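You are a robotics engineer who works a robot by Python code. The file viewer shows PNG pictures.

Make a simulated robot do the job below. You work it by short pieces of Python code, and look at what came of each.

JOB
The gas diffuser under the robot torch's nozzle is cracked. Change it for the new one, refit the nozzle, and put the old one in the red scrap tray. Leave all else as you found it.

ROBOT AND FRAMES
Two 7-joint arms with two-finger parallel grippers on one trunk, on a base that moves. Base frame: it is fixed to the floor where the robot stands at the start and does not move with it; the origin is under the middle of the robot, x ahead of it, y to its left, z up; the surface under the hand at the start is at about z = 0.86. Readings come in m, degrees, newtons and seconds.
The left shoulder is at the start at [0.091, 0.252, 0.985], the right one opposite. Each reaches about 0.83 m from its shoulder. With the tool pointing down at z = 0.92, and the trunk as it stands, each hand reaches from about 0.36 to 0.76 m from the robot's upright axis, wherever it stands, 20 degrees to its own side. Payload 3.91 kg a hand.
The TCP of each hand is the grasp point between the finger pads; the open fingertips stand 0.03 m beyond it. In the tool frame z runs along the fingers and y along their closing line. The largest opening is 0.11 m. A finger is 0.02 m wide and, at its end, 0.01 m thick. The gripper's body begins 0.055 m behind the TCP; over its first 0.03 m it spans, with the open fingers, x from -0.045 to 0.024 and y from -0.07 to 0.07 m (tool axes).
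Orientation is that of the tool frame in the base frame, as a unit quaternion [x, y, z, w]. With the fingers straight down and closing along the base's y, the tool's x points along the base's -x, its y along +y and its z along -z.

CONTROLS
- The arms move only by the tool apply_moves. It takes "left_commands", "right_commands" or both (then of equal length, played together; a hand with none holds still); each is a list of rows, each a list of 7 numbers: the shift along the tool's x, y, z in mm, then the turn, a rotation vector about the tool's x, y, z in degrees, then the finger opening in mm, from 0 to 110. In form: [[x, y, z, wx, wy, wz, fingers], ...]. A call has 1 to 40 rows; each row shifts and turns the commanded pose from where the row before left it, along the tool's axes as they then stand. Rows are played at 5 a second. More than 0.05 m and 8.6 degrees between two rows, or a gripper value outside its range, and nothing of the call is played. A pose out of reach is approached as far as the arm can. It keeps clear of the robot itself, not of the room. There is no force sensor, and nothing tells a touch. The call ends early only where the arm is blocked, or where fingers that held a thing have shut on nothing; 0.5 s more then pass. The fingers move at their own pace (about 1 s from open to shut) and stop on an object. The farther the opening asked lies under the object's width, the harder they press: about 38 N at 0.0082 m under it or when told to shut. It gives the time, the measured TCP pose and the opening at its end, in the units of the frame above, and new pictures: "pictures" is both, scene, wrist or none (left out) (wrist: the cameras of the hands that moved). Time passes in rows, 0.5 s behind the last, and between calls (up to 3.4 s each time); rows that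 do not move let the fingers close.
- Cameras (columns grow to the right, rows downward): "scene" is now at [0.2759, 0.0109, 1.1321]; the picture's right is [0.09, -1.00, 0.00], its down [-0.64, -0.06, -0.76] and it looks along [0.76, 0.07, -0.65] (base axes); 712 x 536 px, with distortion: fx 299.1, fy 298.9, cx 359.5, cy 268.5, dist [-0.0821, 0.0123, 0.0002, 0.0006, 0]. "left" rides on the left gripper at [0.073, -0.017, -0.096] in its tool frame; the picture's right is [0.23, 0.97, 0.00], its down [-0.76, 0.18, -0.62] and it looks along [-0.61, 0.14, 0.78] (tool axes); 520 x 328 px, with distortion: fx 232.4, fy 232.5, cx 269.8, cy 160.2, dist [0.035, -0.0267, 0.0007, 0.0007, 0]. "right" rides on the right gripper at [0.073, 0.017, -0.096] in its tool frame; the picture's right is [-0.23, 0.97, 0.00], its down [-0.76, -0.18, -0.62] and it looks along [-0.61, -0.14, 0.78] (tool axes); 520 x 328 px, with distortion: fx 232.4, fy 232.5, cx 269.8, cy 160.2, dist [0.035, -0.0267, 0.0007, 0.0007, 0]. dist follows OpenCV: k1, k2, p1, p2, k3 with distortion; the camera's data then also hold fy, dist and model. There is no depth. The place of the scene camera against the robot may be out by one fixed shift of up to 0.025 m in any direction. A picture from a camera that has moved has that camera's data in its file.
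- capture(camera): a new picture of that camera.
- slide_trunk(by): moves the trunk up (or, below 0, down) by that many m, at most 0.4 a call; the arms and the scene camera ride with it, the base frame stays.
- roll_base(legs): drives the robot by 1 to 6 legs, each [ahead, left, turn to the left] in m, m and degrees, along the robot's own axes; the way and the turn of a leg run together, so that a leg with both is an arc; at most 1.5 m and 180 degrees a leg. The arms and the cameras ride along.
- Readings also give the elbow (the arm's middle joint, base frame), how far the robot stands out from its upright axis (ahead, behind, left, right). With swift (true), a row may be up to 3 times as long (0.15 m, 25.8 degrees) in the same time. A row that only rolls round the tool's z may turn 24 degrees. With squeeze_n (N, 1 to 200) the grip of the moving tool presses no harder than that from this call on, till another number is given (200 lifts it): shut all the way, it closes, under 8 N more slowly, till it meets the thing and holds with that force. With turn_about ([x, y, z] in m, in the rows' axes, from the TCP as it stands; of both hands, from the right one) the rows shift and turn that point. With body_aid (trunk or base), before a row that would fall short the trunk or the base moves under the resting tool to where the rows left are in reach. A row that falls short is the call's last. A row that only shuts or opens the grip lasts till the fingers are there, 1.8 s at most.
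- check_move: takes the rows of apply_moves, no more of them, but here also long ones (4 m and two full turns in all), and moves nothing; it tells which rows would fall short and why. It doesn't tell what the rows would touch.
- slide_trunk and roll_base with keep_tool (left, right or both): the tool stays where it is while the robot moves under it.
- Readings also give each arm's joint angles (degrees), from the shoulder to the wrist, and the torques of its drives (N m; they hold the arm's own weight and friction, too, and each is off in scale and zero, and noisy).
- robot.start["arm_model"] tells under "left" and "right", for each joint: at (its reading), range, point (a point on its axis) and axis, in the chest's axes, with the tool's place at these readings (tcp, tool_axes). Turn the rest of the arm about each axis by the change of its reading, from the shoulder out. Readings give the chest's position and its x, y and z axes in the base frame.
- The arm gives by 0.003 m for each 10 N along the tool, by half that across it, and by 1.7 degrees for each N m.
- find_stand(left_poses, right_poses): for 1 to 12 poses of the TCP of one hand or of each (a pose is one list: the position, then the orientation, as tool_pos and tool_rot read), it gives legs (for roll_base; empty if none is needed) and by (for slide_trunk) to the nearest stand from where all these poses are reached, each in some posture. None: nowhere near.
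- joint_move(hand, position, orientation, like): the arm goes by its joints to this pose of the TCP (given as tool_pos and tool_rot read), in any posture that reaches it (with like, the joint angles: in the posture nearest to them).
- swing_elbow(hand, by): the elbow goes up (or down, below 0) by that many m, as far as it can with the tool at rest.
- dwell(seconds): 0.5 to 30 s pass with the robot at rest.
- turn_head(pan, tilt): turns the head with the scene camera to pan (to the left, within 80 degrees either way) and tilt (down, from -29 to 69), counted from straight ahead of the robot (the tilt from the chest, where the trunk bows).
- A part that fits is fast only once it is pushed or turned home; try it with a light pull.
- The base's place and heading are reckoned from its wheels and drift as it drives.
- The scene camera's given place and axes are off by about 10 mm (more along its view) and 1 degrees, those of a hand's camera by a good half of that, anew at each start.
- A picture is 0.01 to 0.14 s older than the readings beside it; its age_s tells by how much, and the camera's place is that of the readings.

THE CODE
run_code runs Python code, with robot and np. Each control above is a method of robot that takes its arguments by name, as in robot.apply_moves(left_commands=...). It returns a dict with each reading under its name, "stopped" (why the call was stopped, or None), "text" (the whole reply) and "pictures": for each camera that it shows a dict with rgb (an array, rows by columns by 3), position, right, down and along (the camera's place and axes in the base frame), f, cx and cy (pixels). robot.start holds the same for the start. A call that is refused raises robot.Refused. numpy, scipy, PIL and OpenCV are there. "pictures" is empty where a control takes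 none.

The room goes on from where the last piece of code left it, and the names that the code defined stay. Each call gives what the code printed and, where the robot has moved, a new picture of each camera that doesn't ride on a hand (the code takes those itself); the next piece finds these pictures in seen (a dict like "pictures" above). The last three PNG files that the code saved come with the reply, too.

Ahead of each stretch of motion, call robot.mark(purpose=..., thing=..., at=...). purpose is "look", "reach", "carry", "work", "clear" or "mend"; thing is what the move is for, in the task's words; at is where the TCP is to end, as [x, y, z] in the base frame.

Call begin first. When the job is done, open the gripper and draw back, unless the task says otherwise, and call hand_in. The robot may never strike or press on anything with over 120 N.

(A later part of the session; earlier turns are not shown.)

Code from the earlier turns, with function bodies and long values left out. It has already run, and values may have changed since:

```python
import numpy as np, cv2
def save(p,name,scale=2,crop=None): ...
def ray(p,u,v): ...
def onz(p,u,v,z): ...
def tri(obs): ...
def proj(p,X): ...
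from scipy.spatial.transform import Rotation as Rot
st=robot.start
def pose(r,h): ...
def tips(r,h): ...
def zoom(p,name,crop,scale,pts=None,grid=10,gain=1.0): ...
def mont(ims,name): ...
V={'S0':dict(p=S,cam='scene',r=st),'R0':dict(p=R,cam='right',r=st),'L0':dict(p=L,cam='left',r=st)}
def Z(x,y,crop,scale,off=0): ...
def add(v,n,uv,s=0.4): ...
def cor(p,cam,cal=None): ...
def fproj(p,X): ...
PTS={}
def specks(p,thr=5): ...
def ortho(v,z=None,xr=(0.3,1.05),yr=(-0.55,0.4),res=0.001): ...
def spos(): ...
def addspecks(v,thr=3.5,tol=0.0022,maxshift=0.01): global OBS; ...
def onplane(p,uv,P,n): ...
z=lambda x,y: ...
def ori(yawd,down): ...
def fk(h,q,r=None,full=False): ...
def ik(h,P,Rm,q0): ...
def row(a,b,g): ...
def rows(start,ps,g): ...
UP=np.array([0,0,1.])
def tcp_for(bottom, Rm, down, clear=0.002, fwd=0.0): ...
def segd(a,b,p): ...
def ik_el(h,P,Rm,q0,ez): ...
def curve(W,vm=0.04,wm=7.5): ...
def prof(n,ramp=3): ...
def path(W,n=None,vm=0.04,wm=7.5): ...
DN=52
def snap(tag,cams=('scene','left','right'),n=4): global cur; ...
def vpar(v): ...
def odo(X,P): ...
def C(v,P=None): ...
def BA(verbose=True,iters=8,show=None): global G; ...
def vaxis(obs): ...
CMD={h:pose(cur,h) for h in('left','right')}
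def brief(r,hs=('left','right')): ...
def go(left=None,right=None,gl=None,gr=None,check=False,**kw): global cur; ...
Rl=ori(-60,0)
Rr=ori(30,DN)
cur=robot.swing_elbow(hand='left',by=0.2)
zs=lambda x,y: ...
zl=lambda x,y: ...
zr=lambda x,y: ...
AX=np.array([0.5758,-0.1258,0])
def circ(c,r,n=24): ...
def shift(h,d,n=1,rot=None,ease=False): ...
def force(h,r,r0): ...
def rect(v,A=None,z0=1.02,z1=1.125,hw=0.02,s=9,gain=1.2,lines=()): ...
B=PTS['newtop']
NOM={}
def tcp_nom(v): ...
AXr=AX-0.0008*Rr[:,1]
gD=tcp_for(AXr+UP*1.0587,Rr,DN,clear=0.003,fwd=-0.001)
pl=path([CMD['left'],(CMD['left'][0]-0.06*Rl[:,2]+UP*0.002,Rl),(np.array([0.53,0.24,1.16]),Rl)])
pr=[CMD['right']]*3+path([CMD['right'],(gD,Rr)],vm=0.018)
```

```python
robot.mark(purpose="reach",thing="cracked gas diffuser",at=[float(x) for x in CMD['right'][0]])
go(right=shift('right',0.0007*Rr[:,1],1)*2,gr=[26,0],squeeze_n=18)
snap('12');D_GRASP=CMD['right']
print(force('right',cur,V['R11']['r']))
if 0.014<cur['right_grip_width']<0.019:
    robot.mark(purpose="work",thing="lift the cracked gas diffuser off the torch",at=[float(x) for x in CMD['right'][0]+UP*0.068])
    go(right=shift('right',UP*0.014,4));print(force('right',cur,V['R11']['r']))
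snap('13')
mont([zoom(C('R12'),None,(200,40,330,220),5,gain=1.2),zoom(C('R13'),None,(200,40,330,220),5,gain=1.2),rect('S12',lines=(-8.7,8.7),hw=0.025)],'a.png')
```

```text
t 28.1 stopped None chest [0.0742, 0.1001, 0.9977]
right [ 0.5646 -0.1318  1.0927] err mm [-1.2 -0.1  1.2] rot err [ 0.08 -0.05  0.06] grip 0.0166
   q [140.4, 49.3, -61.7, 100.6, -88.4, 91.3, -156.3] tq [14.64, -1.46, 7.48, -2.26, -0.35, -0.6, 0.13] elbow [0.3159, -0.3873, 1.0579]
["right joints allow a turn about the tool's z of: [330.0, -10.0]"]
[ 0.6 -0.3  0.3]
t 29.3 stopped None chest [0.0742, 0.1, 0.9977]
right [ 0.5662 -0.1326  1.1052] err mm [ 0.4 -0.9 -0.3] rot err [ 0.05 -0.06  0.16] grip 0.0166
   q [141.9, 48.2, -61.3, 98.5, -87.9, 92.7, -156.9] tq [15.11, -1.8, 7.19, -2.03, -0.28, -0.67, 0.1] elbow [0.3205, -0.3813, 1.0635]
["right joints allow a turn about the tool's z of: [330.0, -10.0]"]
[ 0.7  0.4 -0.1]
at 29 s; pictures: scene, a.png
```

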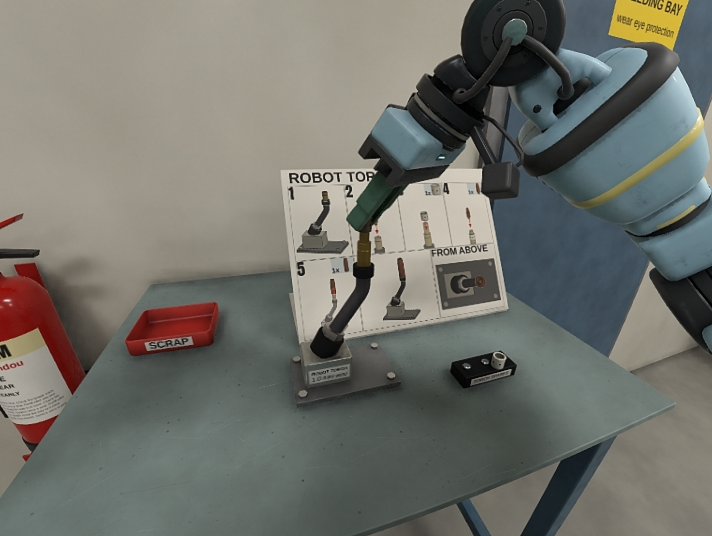

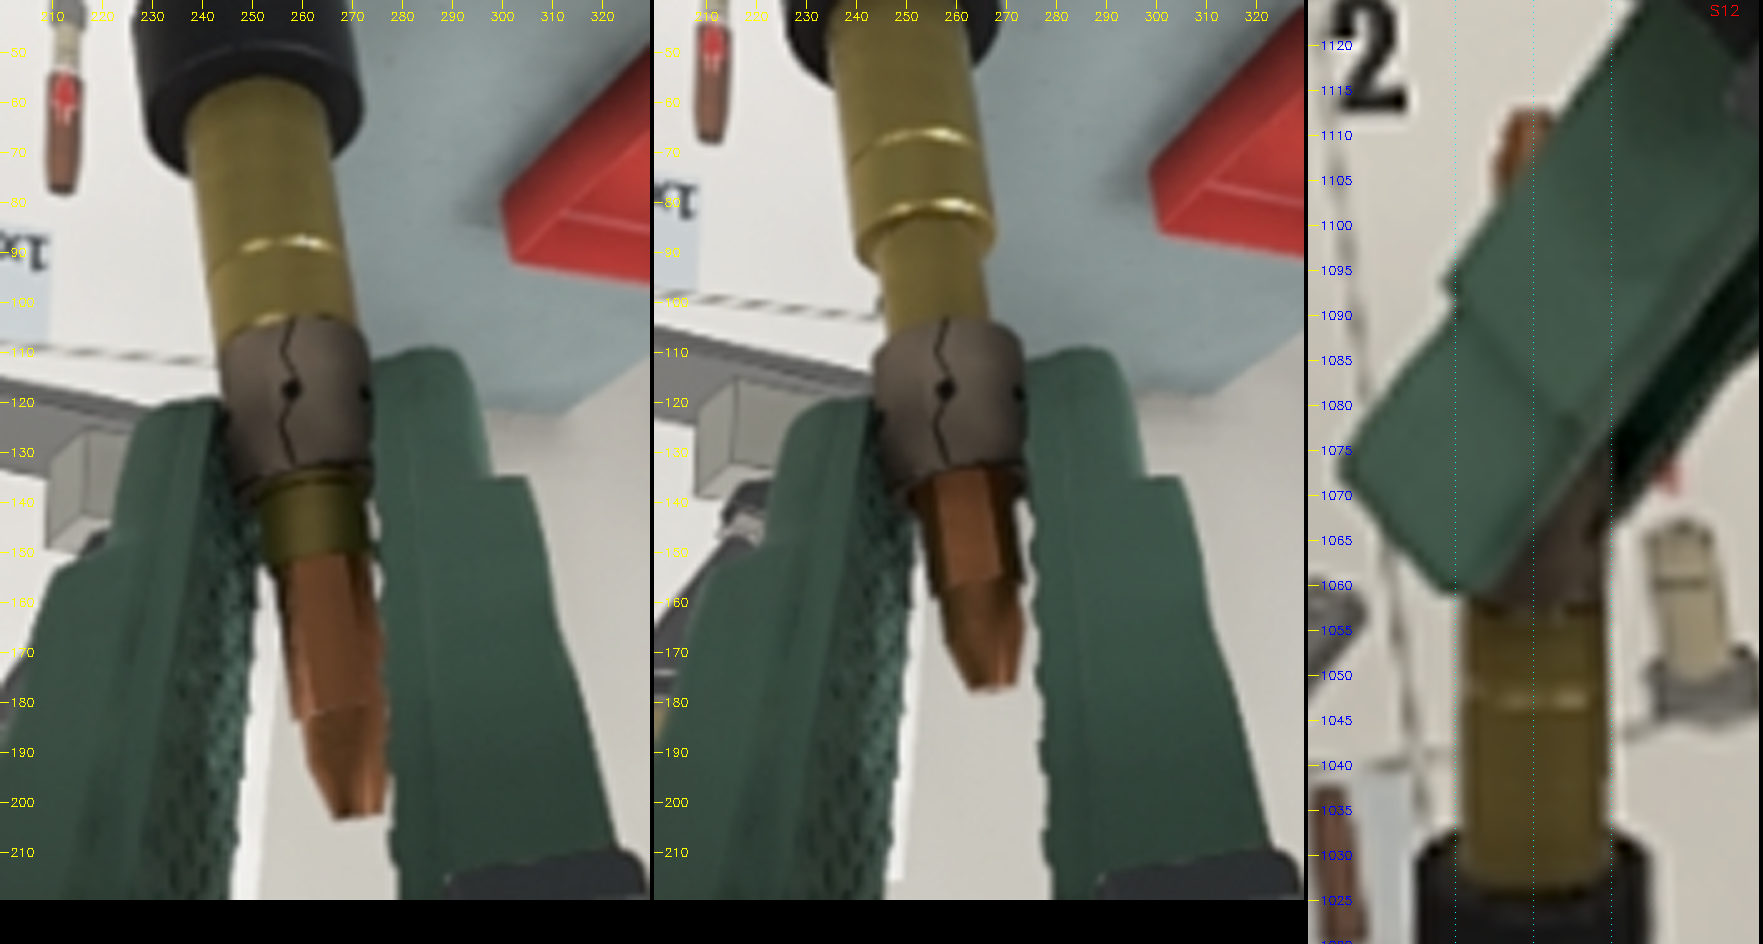

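```python
go(right=path([CMD['right'],(D_GRASP[0]+UP*0.061,Rr)],vm=0.012))
snap('14');D_TOP=CMD['right']
mont([zoom(C('R14'),None,(200,0,330,180),5,gain=1.2),rect('S14',lines=(-8.7,8.7),hw=0.025,z0=1.05,z1=1.15)],'a.png')
rim=np.array([[0.7367,0.2012,0.89],[0.7205,0.0757,0.89],[0.8171,0.0639,0.89],[0.8334,0.1898,0.89]])
mont([zoom(C('S14'),None,(115,290,230,365),7,fproj(C('S14'),np.r_[rim,rim-UP*0.03]),gain=1.2),zoom(C('R13'),None,(290,20,400,110),7,fproj(C('R13'),np.r_[rim,rim-UP*0.03]),gain=1.0)],'b.png')
Rt=ori(10,DN);gT=tcp_for([0.774,0.132,0.8635],Rt,DN,clear=0.003,fwd=-0.001)
def sim(h,ps,q=None):
    q=np.array(cur[h+'_joint angles']) if q is None else q
    for w in ps:
        q,e=ik(h,*w,q);J=fk(h,q,full=True)[2];cam=w[0]+w[1]@[0.073,0.017 if h=='right' else -0.017,-0.096]
        tor=[AX+UP*z for z in np.arange(1.0,1.115,0.01)]+[np.array([0.58,-0.10,0.97]),np.array([0.583,-0.075,0.93])]
        print(w[0].round(3),q.round(),round(e,1),'el',J[3].round(3),'fore',round(min(segd(J[3],J[5],t) for t in tor),3),'hand',round(min(segd(w[0]-0.07*w[1][:,2],J[5],t) for t in tor),3),'cam',round(min(np.linalg.norm(cam-t) for t in tor),3))
    return q
pr=path([CMD['right'],(np.array([0.60,-0.02,1.155]),ori(23,DN)),(np.array([0.69,0.105,1.08]),ori(14,DN)),(gT+[-0.012,0,0.07],Rt)])
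go(right=pr+[(gT,Rt)],check=True);sim('right',pr+[(gT,Rt)])
```

```text
t 31.1 stopped None chest [0.0742, 0.1001, 0.9977]
right [ 0.5652 -0.1302  1.154 ] err mm [-0.6  1.5  1.5] rot err [-0.02 -0.08  0.02] grip 0.0166
   q [146.9, 43.9, -60.2, 91.0, -86.8, 97.5, -158.8] tq [15.28, -2.13, 6.58, -1.96, -0.4, -0.55, 0.16] elbow [0.3285, -0.3658, 1.0903]
["right joints allow a turn about the tool's z of: [330.0, -10.0]"]
15 every row is in reach
[ 0.568 -0.123  1.153] [ 147.   43.  -61.   91.  -88.   97. -158.] 0.0 el [ 0.33  -0.359  1.091] fore 0.223 hand 0.11 cam 0.145
[ 0.572 -0.102  1.154] [ 148.   40.  -62.   90.  -89.   97. -155.] 0.0 el [ 0.338 -0.346  1.097] fore 0.214 hand 0.107 cam 0.138
[ 0.581 -0.07   1.155] [ 149.   35.  -63.   88.  -91.   96. -150.] 0.0 el [ 0.351 -0.322  1.106] fore 0.2 hand 0.112 cam 0.132
[ 0.594 -0.034  1.155] [ 149.   29.  -65.   85.  -94.   96. -147.] 0.0 el [ 0.364 -0.292  1.115] fore 0.186 hand 0.126 cam 0.136
[0.61  0.    1.153] [ 150.   24.  -67.   80.  -97.   94. -144.] 0.0 el [ 0.375 -0.26   1.123] fore 0.173 hand 0.147 cam 0.147
[0.627 0.031 1.142] [ 150.   18.  -69.   75.  -99.   93. -142.] 0.0 el [ 0.384 -0.23   1.124] fore 0.159 hand 0.168 cam 0.161
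[0.646 0.06  1.126] [ 149.   13.  -71.   70. -102.   90. -141.] 0.0 el [ 0.392 -0.201  1.121] fore 0.147 hand 0.189 cam 0.179
[0.667 0.085 1.106] [ 148.    8.  -73.   64. -104.   88. -140.] 0.0 el [ 0.398 -0.173  1.115] fore 0.138 hand 0.21 cam 0.198
[0.688 0.104 1.082] [ 146.    4.  -75.   58. -107.   85. -140.] 0.0 el [ 0.402 -0.147  1.105] fore 0.132 hand 0.226 cam 0.218
[0.709 0.116 1.053] [ 144.    1.  -77.   53. -109.   82. -140.] 0.0 el [ 0.406 -0.127  1.091] fore 0.13 hand 0.234 cam 0.233
[0.726 0.124 1.021] [ 141.   -2.  -79.   48. -110.   78. -140.] 0.0 el [ 0.409 -0.111  1.075] fore 0.131 hand 0.238 cam 0.23
[0.74  0.129 0.992] [ 139.   -4.  -80.   45. -112.   75. -141.] 0.0 el [ 0.412 -0.101  1.06 ] fore 0.133 hand 0.24 cam 0.223
[0.748 0.13  0.973] [ 137.   -5.  -81.   43. -112.   73. -141.] 0.0 el [ 0.413 -0.095  1.051] fore 0.134 hand 0.242 cam 0.219
[0.751 0.13  0.966] [ 137.   -5.  -81.   42. -113.   73. -141.] 0.0 el [ 0.413 -0.093  1.047] fore 0.134 hand 0.243 cam 0.218
[0.763 0.13  0.896] [ 130.   -5.  -84.   42. -116.   67. -139.] 0.0 el [ 0.418 -0.094  1.011] fore 0.124 hand 0.225 cam 0.211
at 31 s; pictures: scene, a.png, b.png
```

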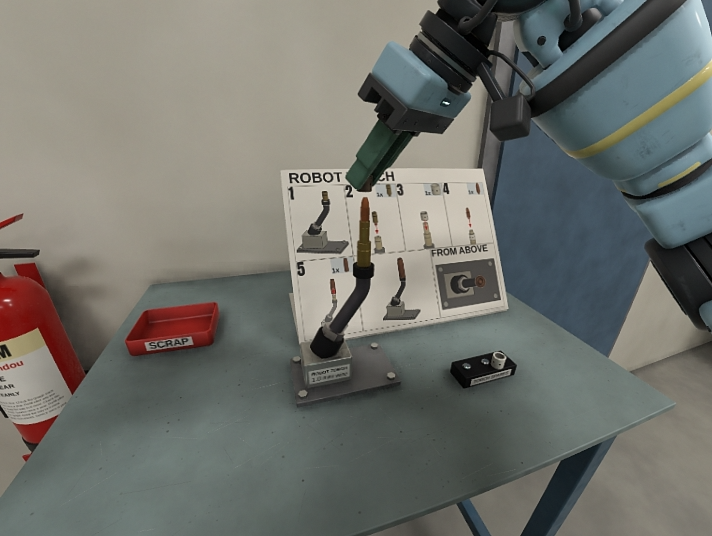

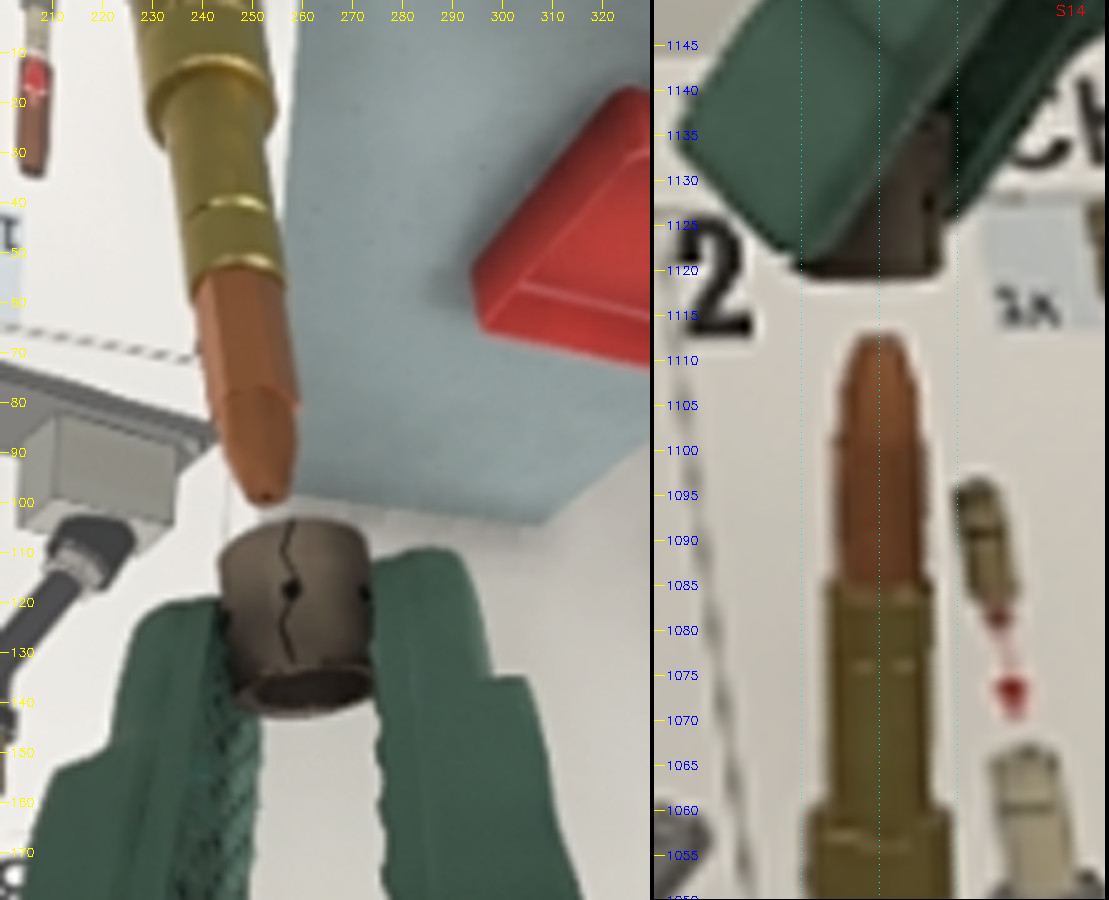

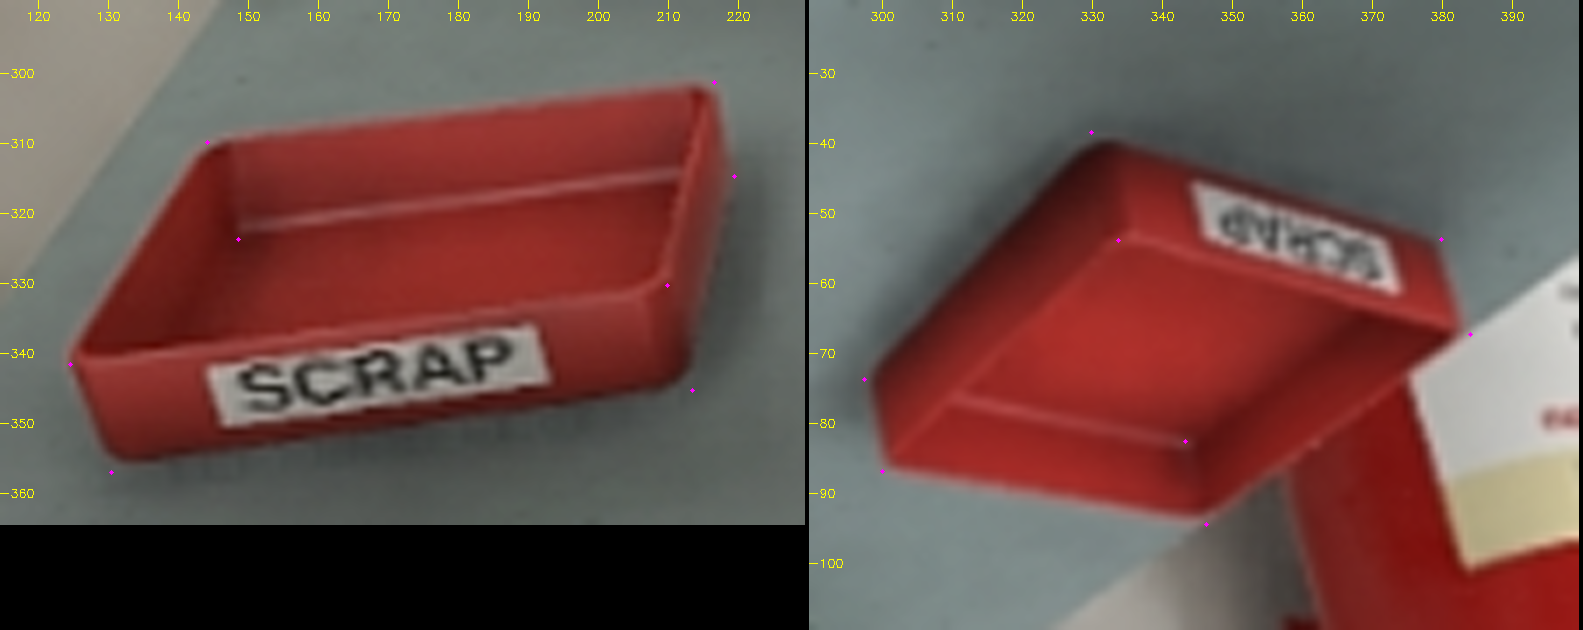

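```python
pr=path([CMD['right'],(np.array([0.60,-0.02,1.165]),ori(23,DN)),(np.array([0.69,0.105,1.085]),ori(14,DN)),(gT+[-0.012,0,0.07],Rt)])
if go(right=pr,check=True):
    robot.mark(purpose="carry",thing="cracked gas diffuser to the red scrap tray",at=[float(x) for x in gT])
    go(right=pr);snap('15');sim('right',[CMD['right'],(gT,Rt)])
    zoom(C('R15'),'a.png',(100,0,420,240),3,fproj(C('R15'),np.r_[rim,rim-UP*0.03,circ([0.774,0.132,0.8635],0.0087,8)]),grid=20);
```

```text
14 every row is in reach
t 34.3 stopped None chest [0.0742, 0.1, 0.9983]
right [0.7509 0.13   0.969 ] err mm [0.3 0.  2.7] rot err [-0.1   0.03  0.16] grip 0.0166
   q [137.0, -5.3, -81.8, 41.6, -111.5, 72.4, -141.3] tq [21.3, 1.98, 6.14, -0.26, -0.4, -0.46, 0.14] elbow [0.4096, -0.0904, 1.053]
["right joints allow a turn about the tool's z of: [320.0, -30.0]"]
[0.751 0.13  0.966] [ 137.   -5.  -82.   42. -112.   72. -141.] 0.0 el [ 0.413 -0.093  1.049] fore 0.134 hand 0.243 cam 0.218
[0.763 0.13  0.896] [ 131.   -5.  -85.   42. -115.   66. -139.] 0.0 el [ 0.418 -0.094  1.013] fore 0.125 hand 0.225 cam 0.211
at 34 s; pictures: scene, a.png
```

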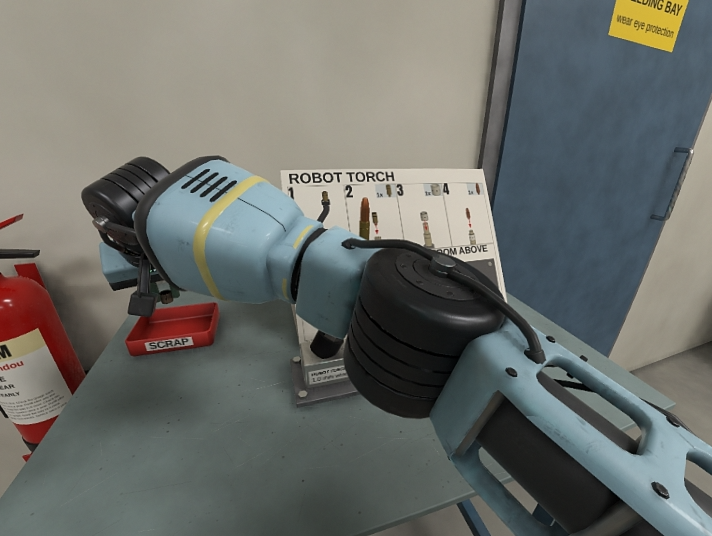

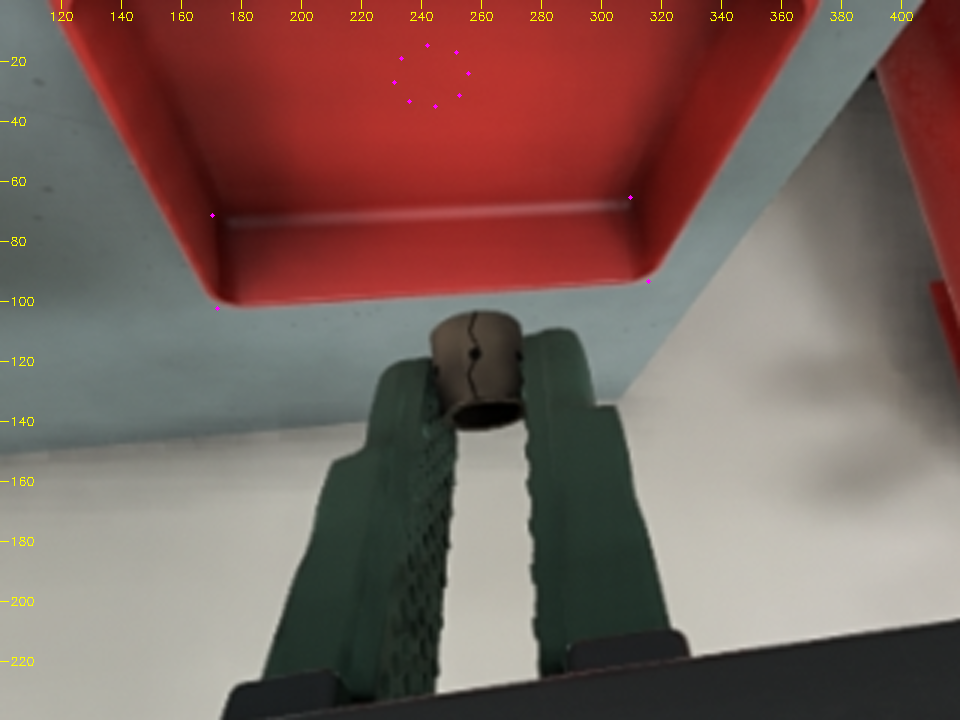

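```python
go(right=path([CMD['right'],(gT+[-0.002,0,0.025],Rt),(gT-UP*0.001,Rt)],vm=0.016));print(force('right',cur,V['R15']['r']))
snap('16');print(tcp_nom('R16')[0],tcp_nom('R12')[0],tcp_nom('R15')[0])
mont([zoom(C('R16'),None,(160,40,360,200),5,fproj(C('R16'),np.r_[rim,rim-UP*0.03]),grid=20,gain=1.3),zoom(C('S16'),None,(115,270,230,365),6,gain=1.2)],'a.png')
```

```text
t 36.3 stopped None chest [0.0741, 0.1001, 0.9983]
right [0.7618 0.1296 0.8962] err mm [-0.8 -0.4  0.9] rot err [0.   0.04 0.2 ] grip 0.0166
   q [130.8, -4.9, -84.9, 42.2, -114.4, 66.4, -139.3] tq [21.35, 0.91, 5.6, -0.63, -0.41, -0.47, 0.09] elbow [0.4177, -0.0934, 1.0099]
["right joints allow a turn about the tool's z of: [320.0, -30.0]"]
[ 1.   0.2 -1.1]
[0.764  0.1305 0.8978] [ 0.5669 -0.1322  1.092 ] [0.7498 0.1302 0.9691]
at 36 s; pictures: scene, a.png
```

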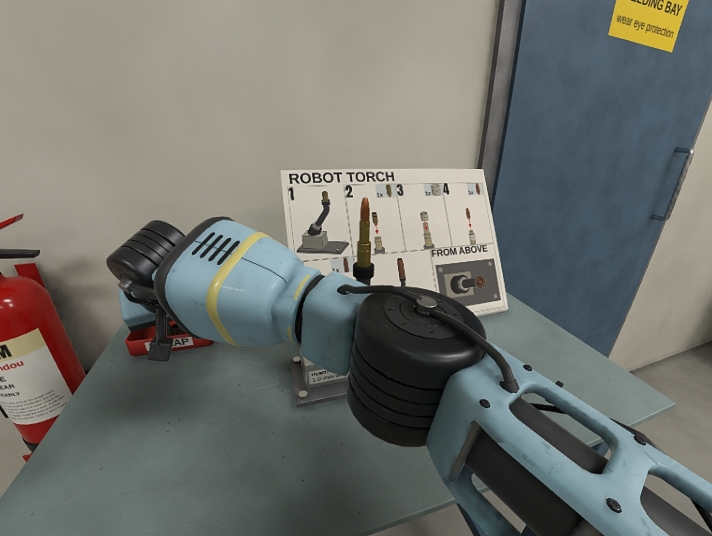

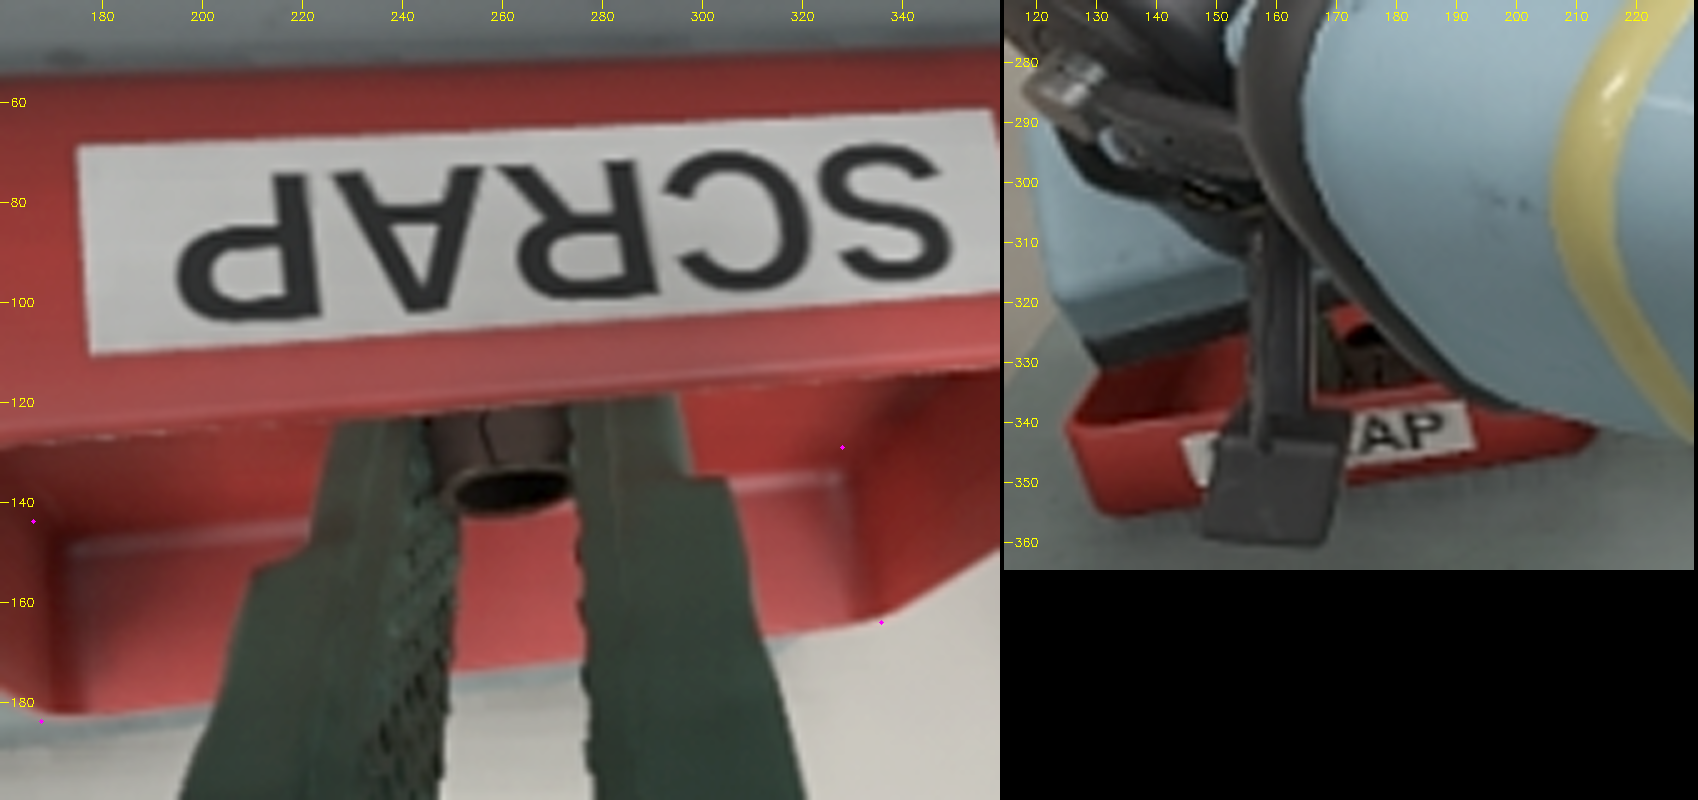

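```python
print('mid',tri([(C('S0'),*Z(406,194,(565,300),7)),(C('R3'),*Z(283,232,(60,115),7)),(C('S3'),*Z(1417,129,(440,340),6,1148))]))
print('left',tri([(C('S0'),*Z(205,158,(565,300),7)),(C('R3'),*Z(421,219,(60,115),7)),(C('S3'),*Z(1307,155,(440,340),6,1148)),(C('R0'),*Z(1297,224,(115,105),8,774))]))
print('blkFR',tri([(C('S0'),*Z(714,345,(565,300),7)),(C('R3'),*Z(50,172,(60,115),7)),(C('S3'),*Z(1609,151,(440,340),6,1148)),(C('R0'),*Z(858,165,(115,105),8,774))]))
mont([ortho(v,0.879,(0.455,0.53),(-0.34,-0.23),0.0002) for v in('S0','R0','S14')],'a.png')
NB=np.array([0.4856,-0.3030,0.8765])
for yw in(-8,-20):
    Rb=ori(yw,DN);gB=tcp_for(NB,Rb,DN,clear=0.0035,fwd=-0.001);hb=np.array([np.cos(np.radians(yw)),np.sin(np.radians(yw)),0])
    pr=path([CMD['right'],(CMD['right'][0]+[-0.008,0,0.06],Rt),(np.array([0.66,0.095,1.085]),ori(8,DN)),(np.array([0.53,-0.05,1.14]),ori(0,DN)),(np.array([0.485,-0.22,1.09]),ori(yw*0.7,DN)),(gB-0.015*hb+UP*0.04,Rb)])
    go(right=pr+[(gB,Rb)],check=True);sim('right',pr+[(gB,Rb)])
```

```text
mid (array([ 0.4956, -0.2878,  0.8817]), [0.0004, 0.0003, 0.0002])
left (array([ 0.4979, -0.2536,  0.8845]), [0.0001, 0.0001, 0.0001, 0.0001])
blkFR (array([ 0.4708, -0.3271,  0.8796]), [0.0001, 0.0003, 0.0002, 0.0002])
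24 every row is in reach
[0.762 0.13  0.904] [ 131.   -5.  -85.   42. -114.   67. -139.] 0.0 el [ 0.417 -0.093  1.017] fore 0.128 hand 0.228 cam 0.211
[0.76  0.13  0.926] [ 133.   -5.  -84.   41. -113.   69. -140.] 0.0 el [ 0.416 -0.092  1.029] fore 0.131 hand 0.236 cam 0.212
[0.753 0.13  0.96 ] [ 136.   -5.  -82.   41. -112.   71. -141.] 0.0 el [ 0.413 -0.092  1.047] fore 0.134 hand 0.244 cam 0.217
[0.738 0.127 0.996] [ 140.   -4.  -81.   45. -111.   75. -140.] 0.0 el [ 0.411 -0.102  1.065] fore 0.133 hand 0.24 cam 0.224
[0.718 0.12  1.028] [ 142.   -0.  -80.   52. -109.   80. -137.] 0.0 el [ 0.408 -0.12   1.083] fore 0.13 hand 0.237 cam 0.232
[0.693 0.11  1.056] [ 145.    3.  -79.   58. -108.   84. -133.] 0.0 el [ 0.404 -0.139  1.098] fore 0.132 hand 0.232 cam 0.235
[0.666 0.098 1.081] [ 147.    6.  -78.   66. -107.   88. -130.] 0.0 el [ 0.399 -0.16   1.112] fore 0.14 hand 0.223 cam 0.226
[0.637 0.08  1.099] [ 149.   11.  -76.   73. -105.   92. -126.] 0.0 el [ 0.393 -0.185  1.122] fore 0.151 hand 0.206 cam 0.217
[0.61  0.056 1.113] [ 151.   15.  -75.   81. -103.   96. -122.] 0.0 el [ 0.386 -0.212  1.129] fore 0.165 hand 0.188 cam 0.208
[0.584 0.03  1.125] [ 152.   20.  -74.   87. -101.   99. -119.] 0.0 el [ 0.376 -0.238  1.135] fore 0.181 hand 0.171 cam 0.202
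[0.56  0.001 1.134] [ 154.   25.  -72.   93.  -99.  102. -116.] 0.0 el [ 0.365 -0.265  1.137] fore 0.199 hand 0.159 cam 0.199
[ 0.539 -0.032  1.139] [ 154.   30.  -71.   98.  -97.  105. -115.] 0.0 el [ 0.353 -0.293  1.137] fore 0.217 hand 0.149 cam 0.198
[ 0.523 -0.067  1.139] [ 155.   35.  -70.  103.  -95.  106. -114.] 0.0 el [ 0.338 -0.322  1.131] fore 0.231 hand 0.141 cam 0.195
[ 0.512 -0.103  1.134] [ 154.   41.  -69.  107.  -94.  107. -115.] 0.0 el [ 0.322 -0.351  1.12 ] fore 0.242 hand 0.135 cam 0.192
[ 0.504 -0.14   1.124] [ 153.   48.  -68.  111.  -93.  107. -117.] 0.0 el [ 0.303 -0.379  1.107] fore 0.248 hand 0.135 cam 0.193
[ 0.496 -0.176  1.112] [ 152.   54.  -67.  114.  -93.  107. -119.] 0.0 el [ 0.282 -0.405  1.091] fore 0.252 hand 0.144 cam 0.199
[ 0.488 -0.21   1.096] [ 150.   60.  -67.  117.  -93.  105. -121.] 0.0 el [ 0.257 -0.428  1.073] fore 0.256 hand 0.159 cam 0.211
[ 0.479 -0.24   1.073] [ 148.   67.  -67.  121.  -94.  103. -123.] 0.0 el [ 0.229 -0.448  1.054] fore 0.261 hand 0.178 cam 0.227
[ 0.472 -0.262  1.042] [ 145.   74.  -68.  125.  -95.   99. -125.] 0.0 el [ 0.2   -0.464  1.035] fore 0.265 hand 0.197 cam 0.242
[ 0.466 -0.28   1.008] [ 142.   80.  -70.  129.  -98.   94. -126.] 0.0 el [ 0.171 -0.474  1.019] fore 0.269 hand 0.213 cam 0.254
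[ 0.462 -0.292  0.977] [ 139.   84.  -73.  132. -101.   89. -126.] 0.0 el [ 0.148 -0.48   1.008] fore 0.275 hand 0.224 cam 0.263
[ 0.46  -0.297  0.957] [ 137.   87.  -74.  133. -103.   86. -127.] 0.0 el [ 0.135 -0.483  1.003] fore 0.279 hand 0.229 cam 0.268
[ 0.459 -0.299  0.95 ] [ 136.   88.  -75.  134. -104.   85. -127.] 0.0 el [ 0.13  -0.483  1.001] fore 0.281 hand 0.231 cam 0.27
[ 0.474 -0.301  0.91 ] [ 131.   88.  -79.  134. -110.   78. -125.] 0.0 el [ 0.131 -0.483  0.995] fore 0.27 hand 0.225 cam 0.265
24 every row is in reach
[0.762 0.13  0.904] [ 131.   -5.  -85.   42. -114.   67. -139.] 0.0 el [ 0.417 -0.093  1.017] fore 0.128 hand 0.228 cam 0.211
[0.76  0.13  0.926] [ 133.   -5.  -84.   41. -113.   69. -140.] 0.0 el [ 0.416 -0.092  1.029] fore 0.131 hand 0.236 cam 0.212
[0.753 0.13  0.96 ] [ 136.   -5.  -82.   41. -112.   71. -141.] 0.0 el [ 0.413 -0.092  1.047] fore 0.134 hand 0.244 cam 0.217
[0.739 0.127 0.996] [ 140.   -4.  -81.   45. -111.   75. -140.] 0.0 el [ 0.411 -0.102  1.065] fore 0.133 hand 0.24 cam 0.224
[0.718 0.12  1.027] [ 142.   -1.  -80.   52. -109.   80. -137.] 0.0 el [ 0.408 -0.12   1.082] fore 0.13 hand 0.237 cam 0.232
[0.694 0.111 1.056] [ 145.    3.  -79.   58. -108.   84. -133.] 0.0 el [ 0.404 -0.139  1.098] fore 0.132 hand 0.232 cam 0.235
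[0.666 0.098 1.08 ] [ 147.    6.  -78.   65. -107.   88. -130.] 0.0 el [ 0.399 -0.16   1.112] fore 0.14 hand 0.223 cam 0.226
[0.638 0.08  1.099] [ 149.   11.  -76.   73. -105.   92. -126.] 0.0 el [ 0.394 -0.185  1.122] fore 0.151 hand 0.206 cam 0.217
[0.61  0.057 1.113] [ 151.   15.  -75.   80. -103.   95. -122.] 0.0 el [ 0.386 -0.211  1.129] fore 0.164 hand 0.188 cam 0.208
[0.585 0.031 1.124] [ 152.   20.  -73.   87. -101.   99. -119.] 0.0 el [ 0.377 -0.238  1.134] fore 0.18 hand 0.171 cam 0.202
[0.561 0.002 1.133] [ 153.   25.  -72.   93.  -99.  102. -117.] 0.0 el [ 0.366 -0.265  1.137] fore 0.198 hand 0.159 cam 0.199
[ 0.54  -0.03   1.139] [ 154.   30.  -71.   98.  -97.  104. -115.] 0.0 el [ 0.353 -0.292  1.137] fore 0.216 hand 0.149 cam 0.197
[ 0.524 -0.065  1.139] [ 155.   35.  -70.  103.  -95.  107. -114.] 0.0 el [ 0.339 -0.32   1.132] fore 0.231 hand 0.141 cam 0.195
[ 0.513 -0.102  1.134] [ 155.   41.  -69.  107.  -94.  108. -113.] 0.0 el [ 0.324 -0.347  1.123] fore 0.241 hand 0.135 cam 0.193
[ 0.504 -0.138  1.125] [ 154.   46.  -69.  110.  -94.  109. -113.] 0.0 el [ 0.307 -0.373  1.112] fore 0.247 hand 0.135 cam 0.192
[ 0.496 -0.174  1.113] [ 153.   52.  -69.  114.  -95.  109. -113.] 0.0 el [ 0.287 -0.397  1.098] fore 0.249 hand 0.141 cam 0.195
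[ 0.488 -0.208  1.097] [ 152.   58.  -69.  117.  -95.  109. -113.] 0.0 el [ 0.266 -0.419  1.082] fore 0.25 hand 0.155 cam 0.202
[ 0.48  -0.238  1.074] [ 150.   64.  -70.  121.  -96.  108. -114.] 0.0 el [ 0.242 -0.439  1.064] fore 0.251 hand 0.172 cam 0.214
[ 0.473 -0.26   1.043] [ 147.   70.  -71.  125.  -99.  105. -113.] 0.0 el [ 0.218 -0.455  1.045] fore 0.251 hand 0.188 cam 0.225
[ 0.467 -0.276  1.009] [ 144.   75.  -73.  129. -101.  101. -113.] 0.0 el [ 0.194 -0.467  1.028] fore 0.252 hand 0.203 cam 0.235
[ 0.463 -0.287  0.977] [ 141.   79.  -75.  133. -105.   97. -112.] 0.0 el [ 0.174 -0.474  1.016] fore 0.255 hand 0.212 cam 0.241
[ 0.461 -0.292  0.957] [ 139.   82.  -76.  134. -107.   94. -112.] 0.0 el [ 0.163 -0.477  1.009] fore 0.258 hand 0.217 cam 0.245
[ 0.461 -0.294  0.95 ] [ 138.   82.  -77.  135. -108.   93. -111.] 0.0 el [ 0.16  -0.478  1.007] fore 0.259 hand 0.219 cam 0.247
[ 0.475 -0.299  0.91 ] [ 133.   83.  -81.  134. -115.   87. -110.] 0.0 el [ 0.157 -0.479  0.999] fore 0.25 hand 0.215 cam 0.243
at 36 s; pictures: scene, a.png
```

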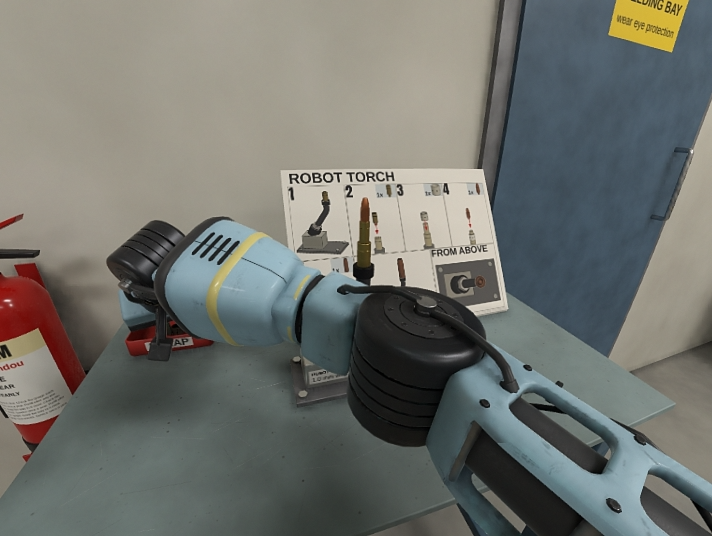

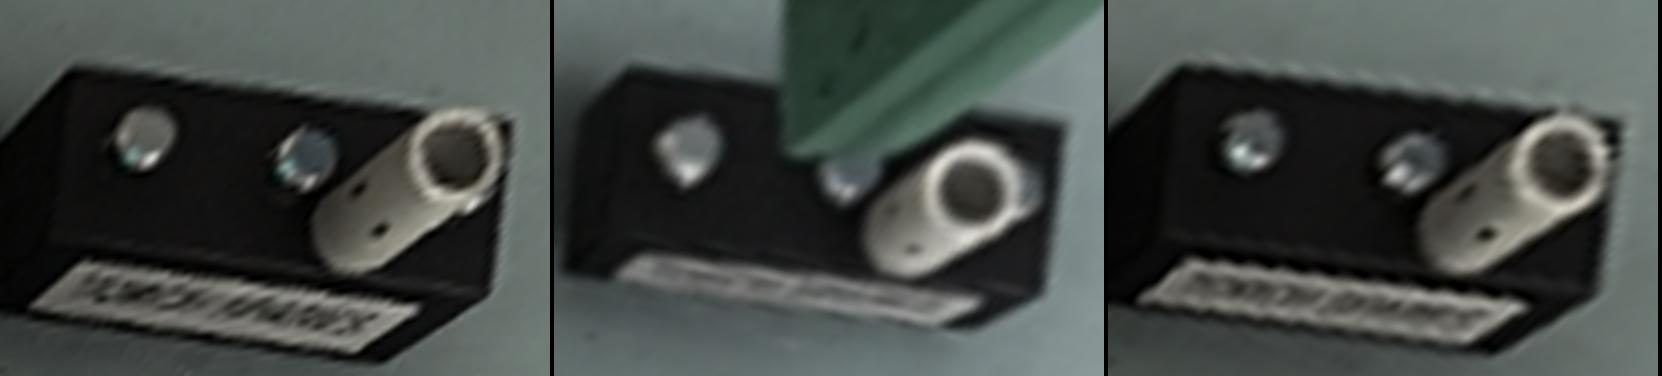

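```python
NB=np.array([0.4832,-0.3000,0.8795]);yw=-12
Rb=ori(yw,DN);gB=tcp_for(NB,Rb,DN,clear=0.0035,fwd=-0.001);hb=np.array([np.cos(np.radians(yw)),np.sin(np.radians(yw)),0])
pr=path([CMD['right'],(CMD['right'][0]+[-0.006,0,0.06],Rt),(np.array([0.66,0.095,1.085]),ori(8,DN)),(np.array([0.525,-0.05,1.145]),ori(2,DN)),(np.array([0.48,-0.22,1.09]),ori(-6,DN)),(gB-0.018*hb+UP*0.028,Rb)])
if go(right=pr,check=True):
    robot.mark(purpose="clear",thing="cracked gas diffuser in the red scrap tray",at=[float(x) for x in CMD['right'][0]])
    go(right=[CMD['right']],gr=34)
    robot.mark(purpose="reach",thing="new gas diffuser",at=[float(x) for x in gB])
    go(right=pr);snap('17')
    mont([zoom(C('R17'),None,(170,20,330,150),6,gain=1.6),rect('R17',NB,0.86,0.915,0.02,11,lines=(-8.7,8.7),gain=1.5),rect('S17',NB,0.86,0.915,0.02,11,lines=(-8.7,8.7),gain=1.5)],'a.png')
    zoom(C('S17'),'b.png',(115,290,230,365),7,gain=1.2);
```

```text
23 every row is in reach
t 36.8 stopped None chest [0.0741, 0.1001, 0.9983]
right [0.7619 0.1295 0.8961] err mm [-0.7 -0.5  0.8] rot err [0.   0.04 0.2 ] grip 0.0345
   q [130.8, -5.0, -84.9, 42.2, -114.4, 66.4, -139.3] tq [21.78, 0.98, 5.93, -0.35, -0.41, -0.47, 0.11] elbow [0.4177, -0.0934, 1.0099]
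["right joints allow a turn about the tool's z of: [320.0, -30.0]"]
t 41.7 stopped None chest [0.0741, 0.1001, 0.9983]
right [ 0.4528 -0.295   0.9408] err mm [-1.5 -1.2  0. ] rot err [-0.07 -0.39  0.09] grip 0.0345
   q [129.3, 87.1, -69.5, 136.5, -106.2, 86.9, -120.3] tq [7.21, 0.42, 7.58, -1.71, -0.59, -0.34, 0.15] elbow [0.1344, -0.4824, 0.998]
["right joints allow a turn about the tool's z of: [290.0, -50.0]"]
at 42 s; pictures: scene, a.png, b.png
```

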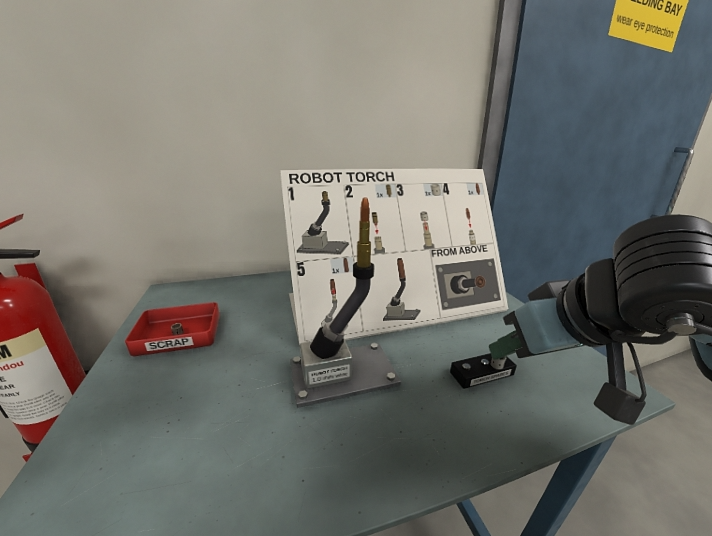

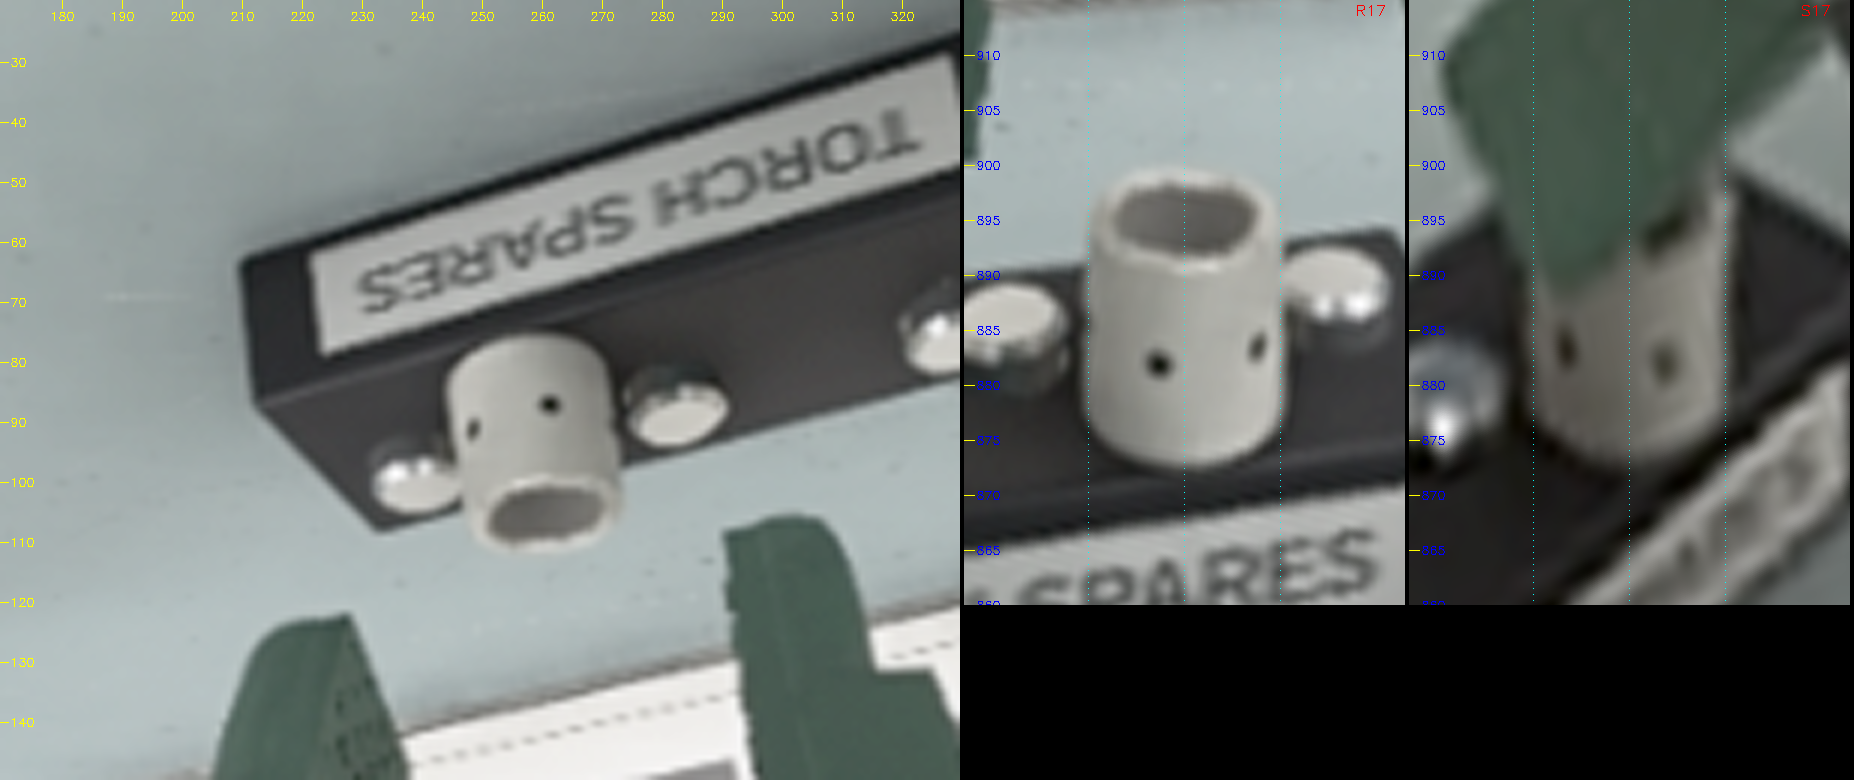

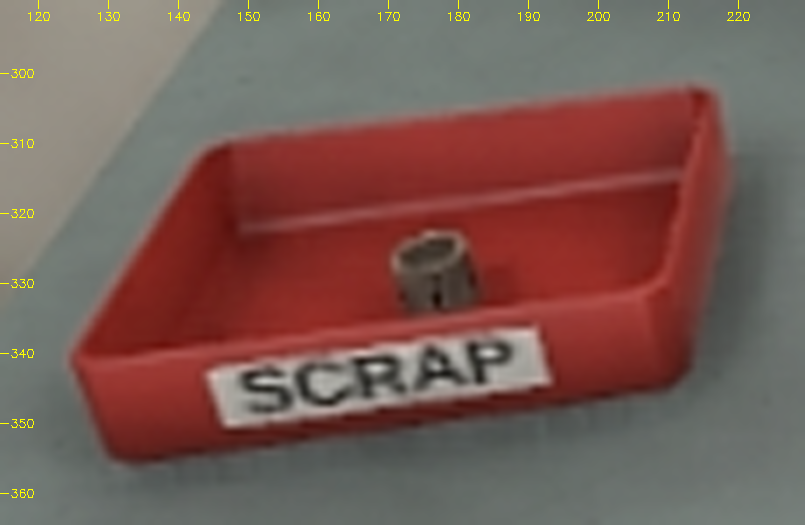

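```python
NB[2]=0.878;gB=tcp_for(NB,Rb,DN,clear=0.0033,fwd=-0.001)
go(right=path([CMD['right'],(gB,Rb)],vm=0.012));snap('18')
mont([zoom(C('R18'),None,(215,80,305,160),8,gain=1.4),zoom(C('R14'),None,(215,80,305,160),8,gain=1.4),rect('S18',NB,0.86,0.915,0.02,11,lines=(-8.7,8.7),gain=1.5)],'a.png')
```

```text
t 43.2 stopped None chest [0.0742, 0.1001, 0.9983]
right [ 0.4711 -0.2973  0.9123] err mm [-0.8  0.3  1.2] rot err [ 0.   -0.4   0.23] grip 0.0345
   q [125.0, 86.5, -72.1, 134.8, -111.4, 82.2, -120.0] tq [7.53, 1.43, 7.42, -1.53, -0.68, -0.37, 0.05] elbow [0.1402, -0.4824, 0.9947]
["right joints allow a turn about the tool's z of: [290.0, -50.0]"]
at 43 s; pictures: scene, a.png
```

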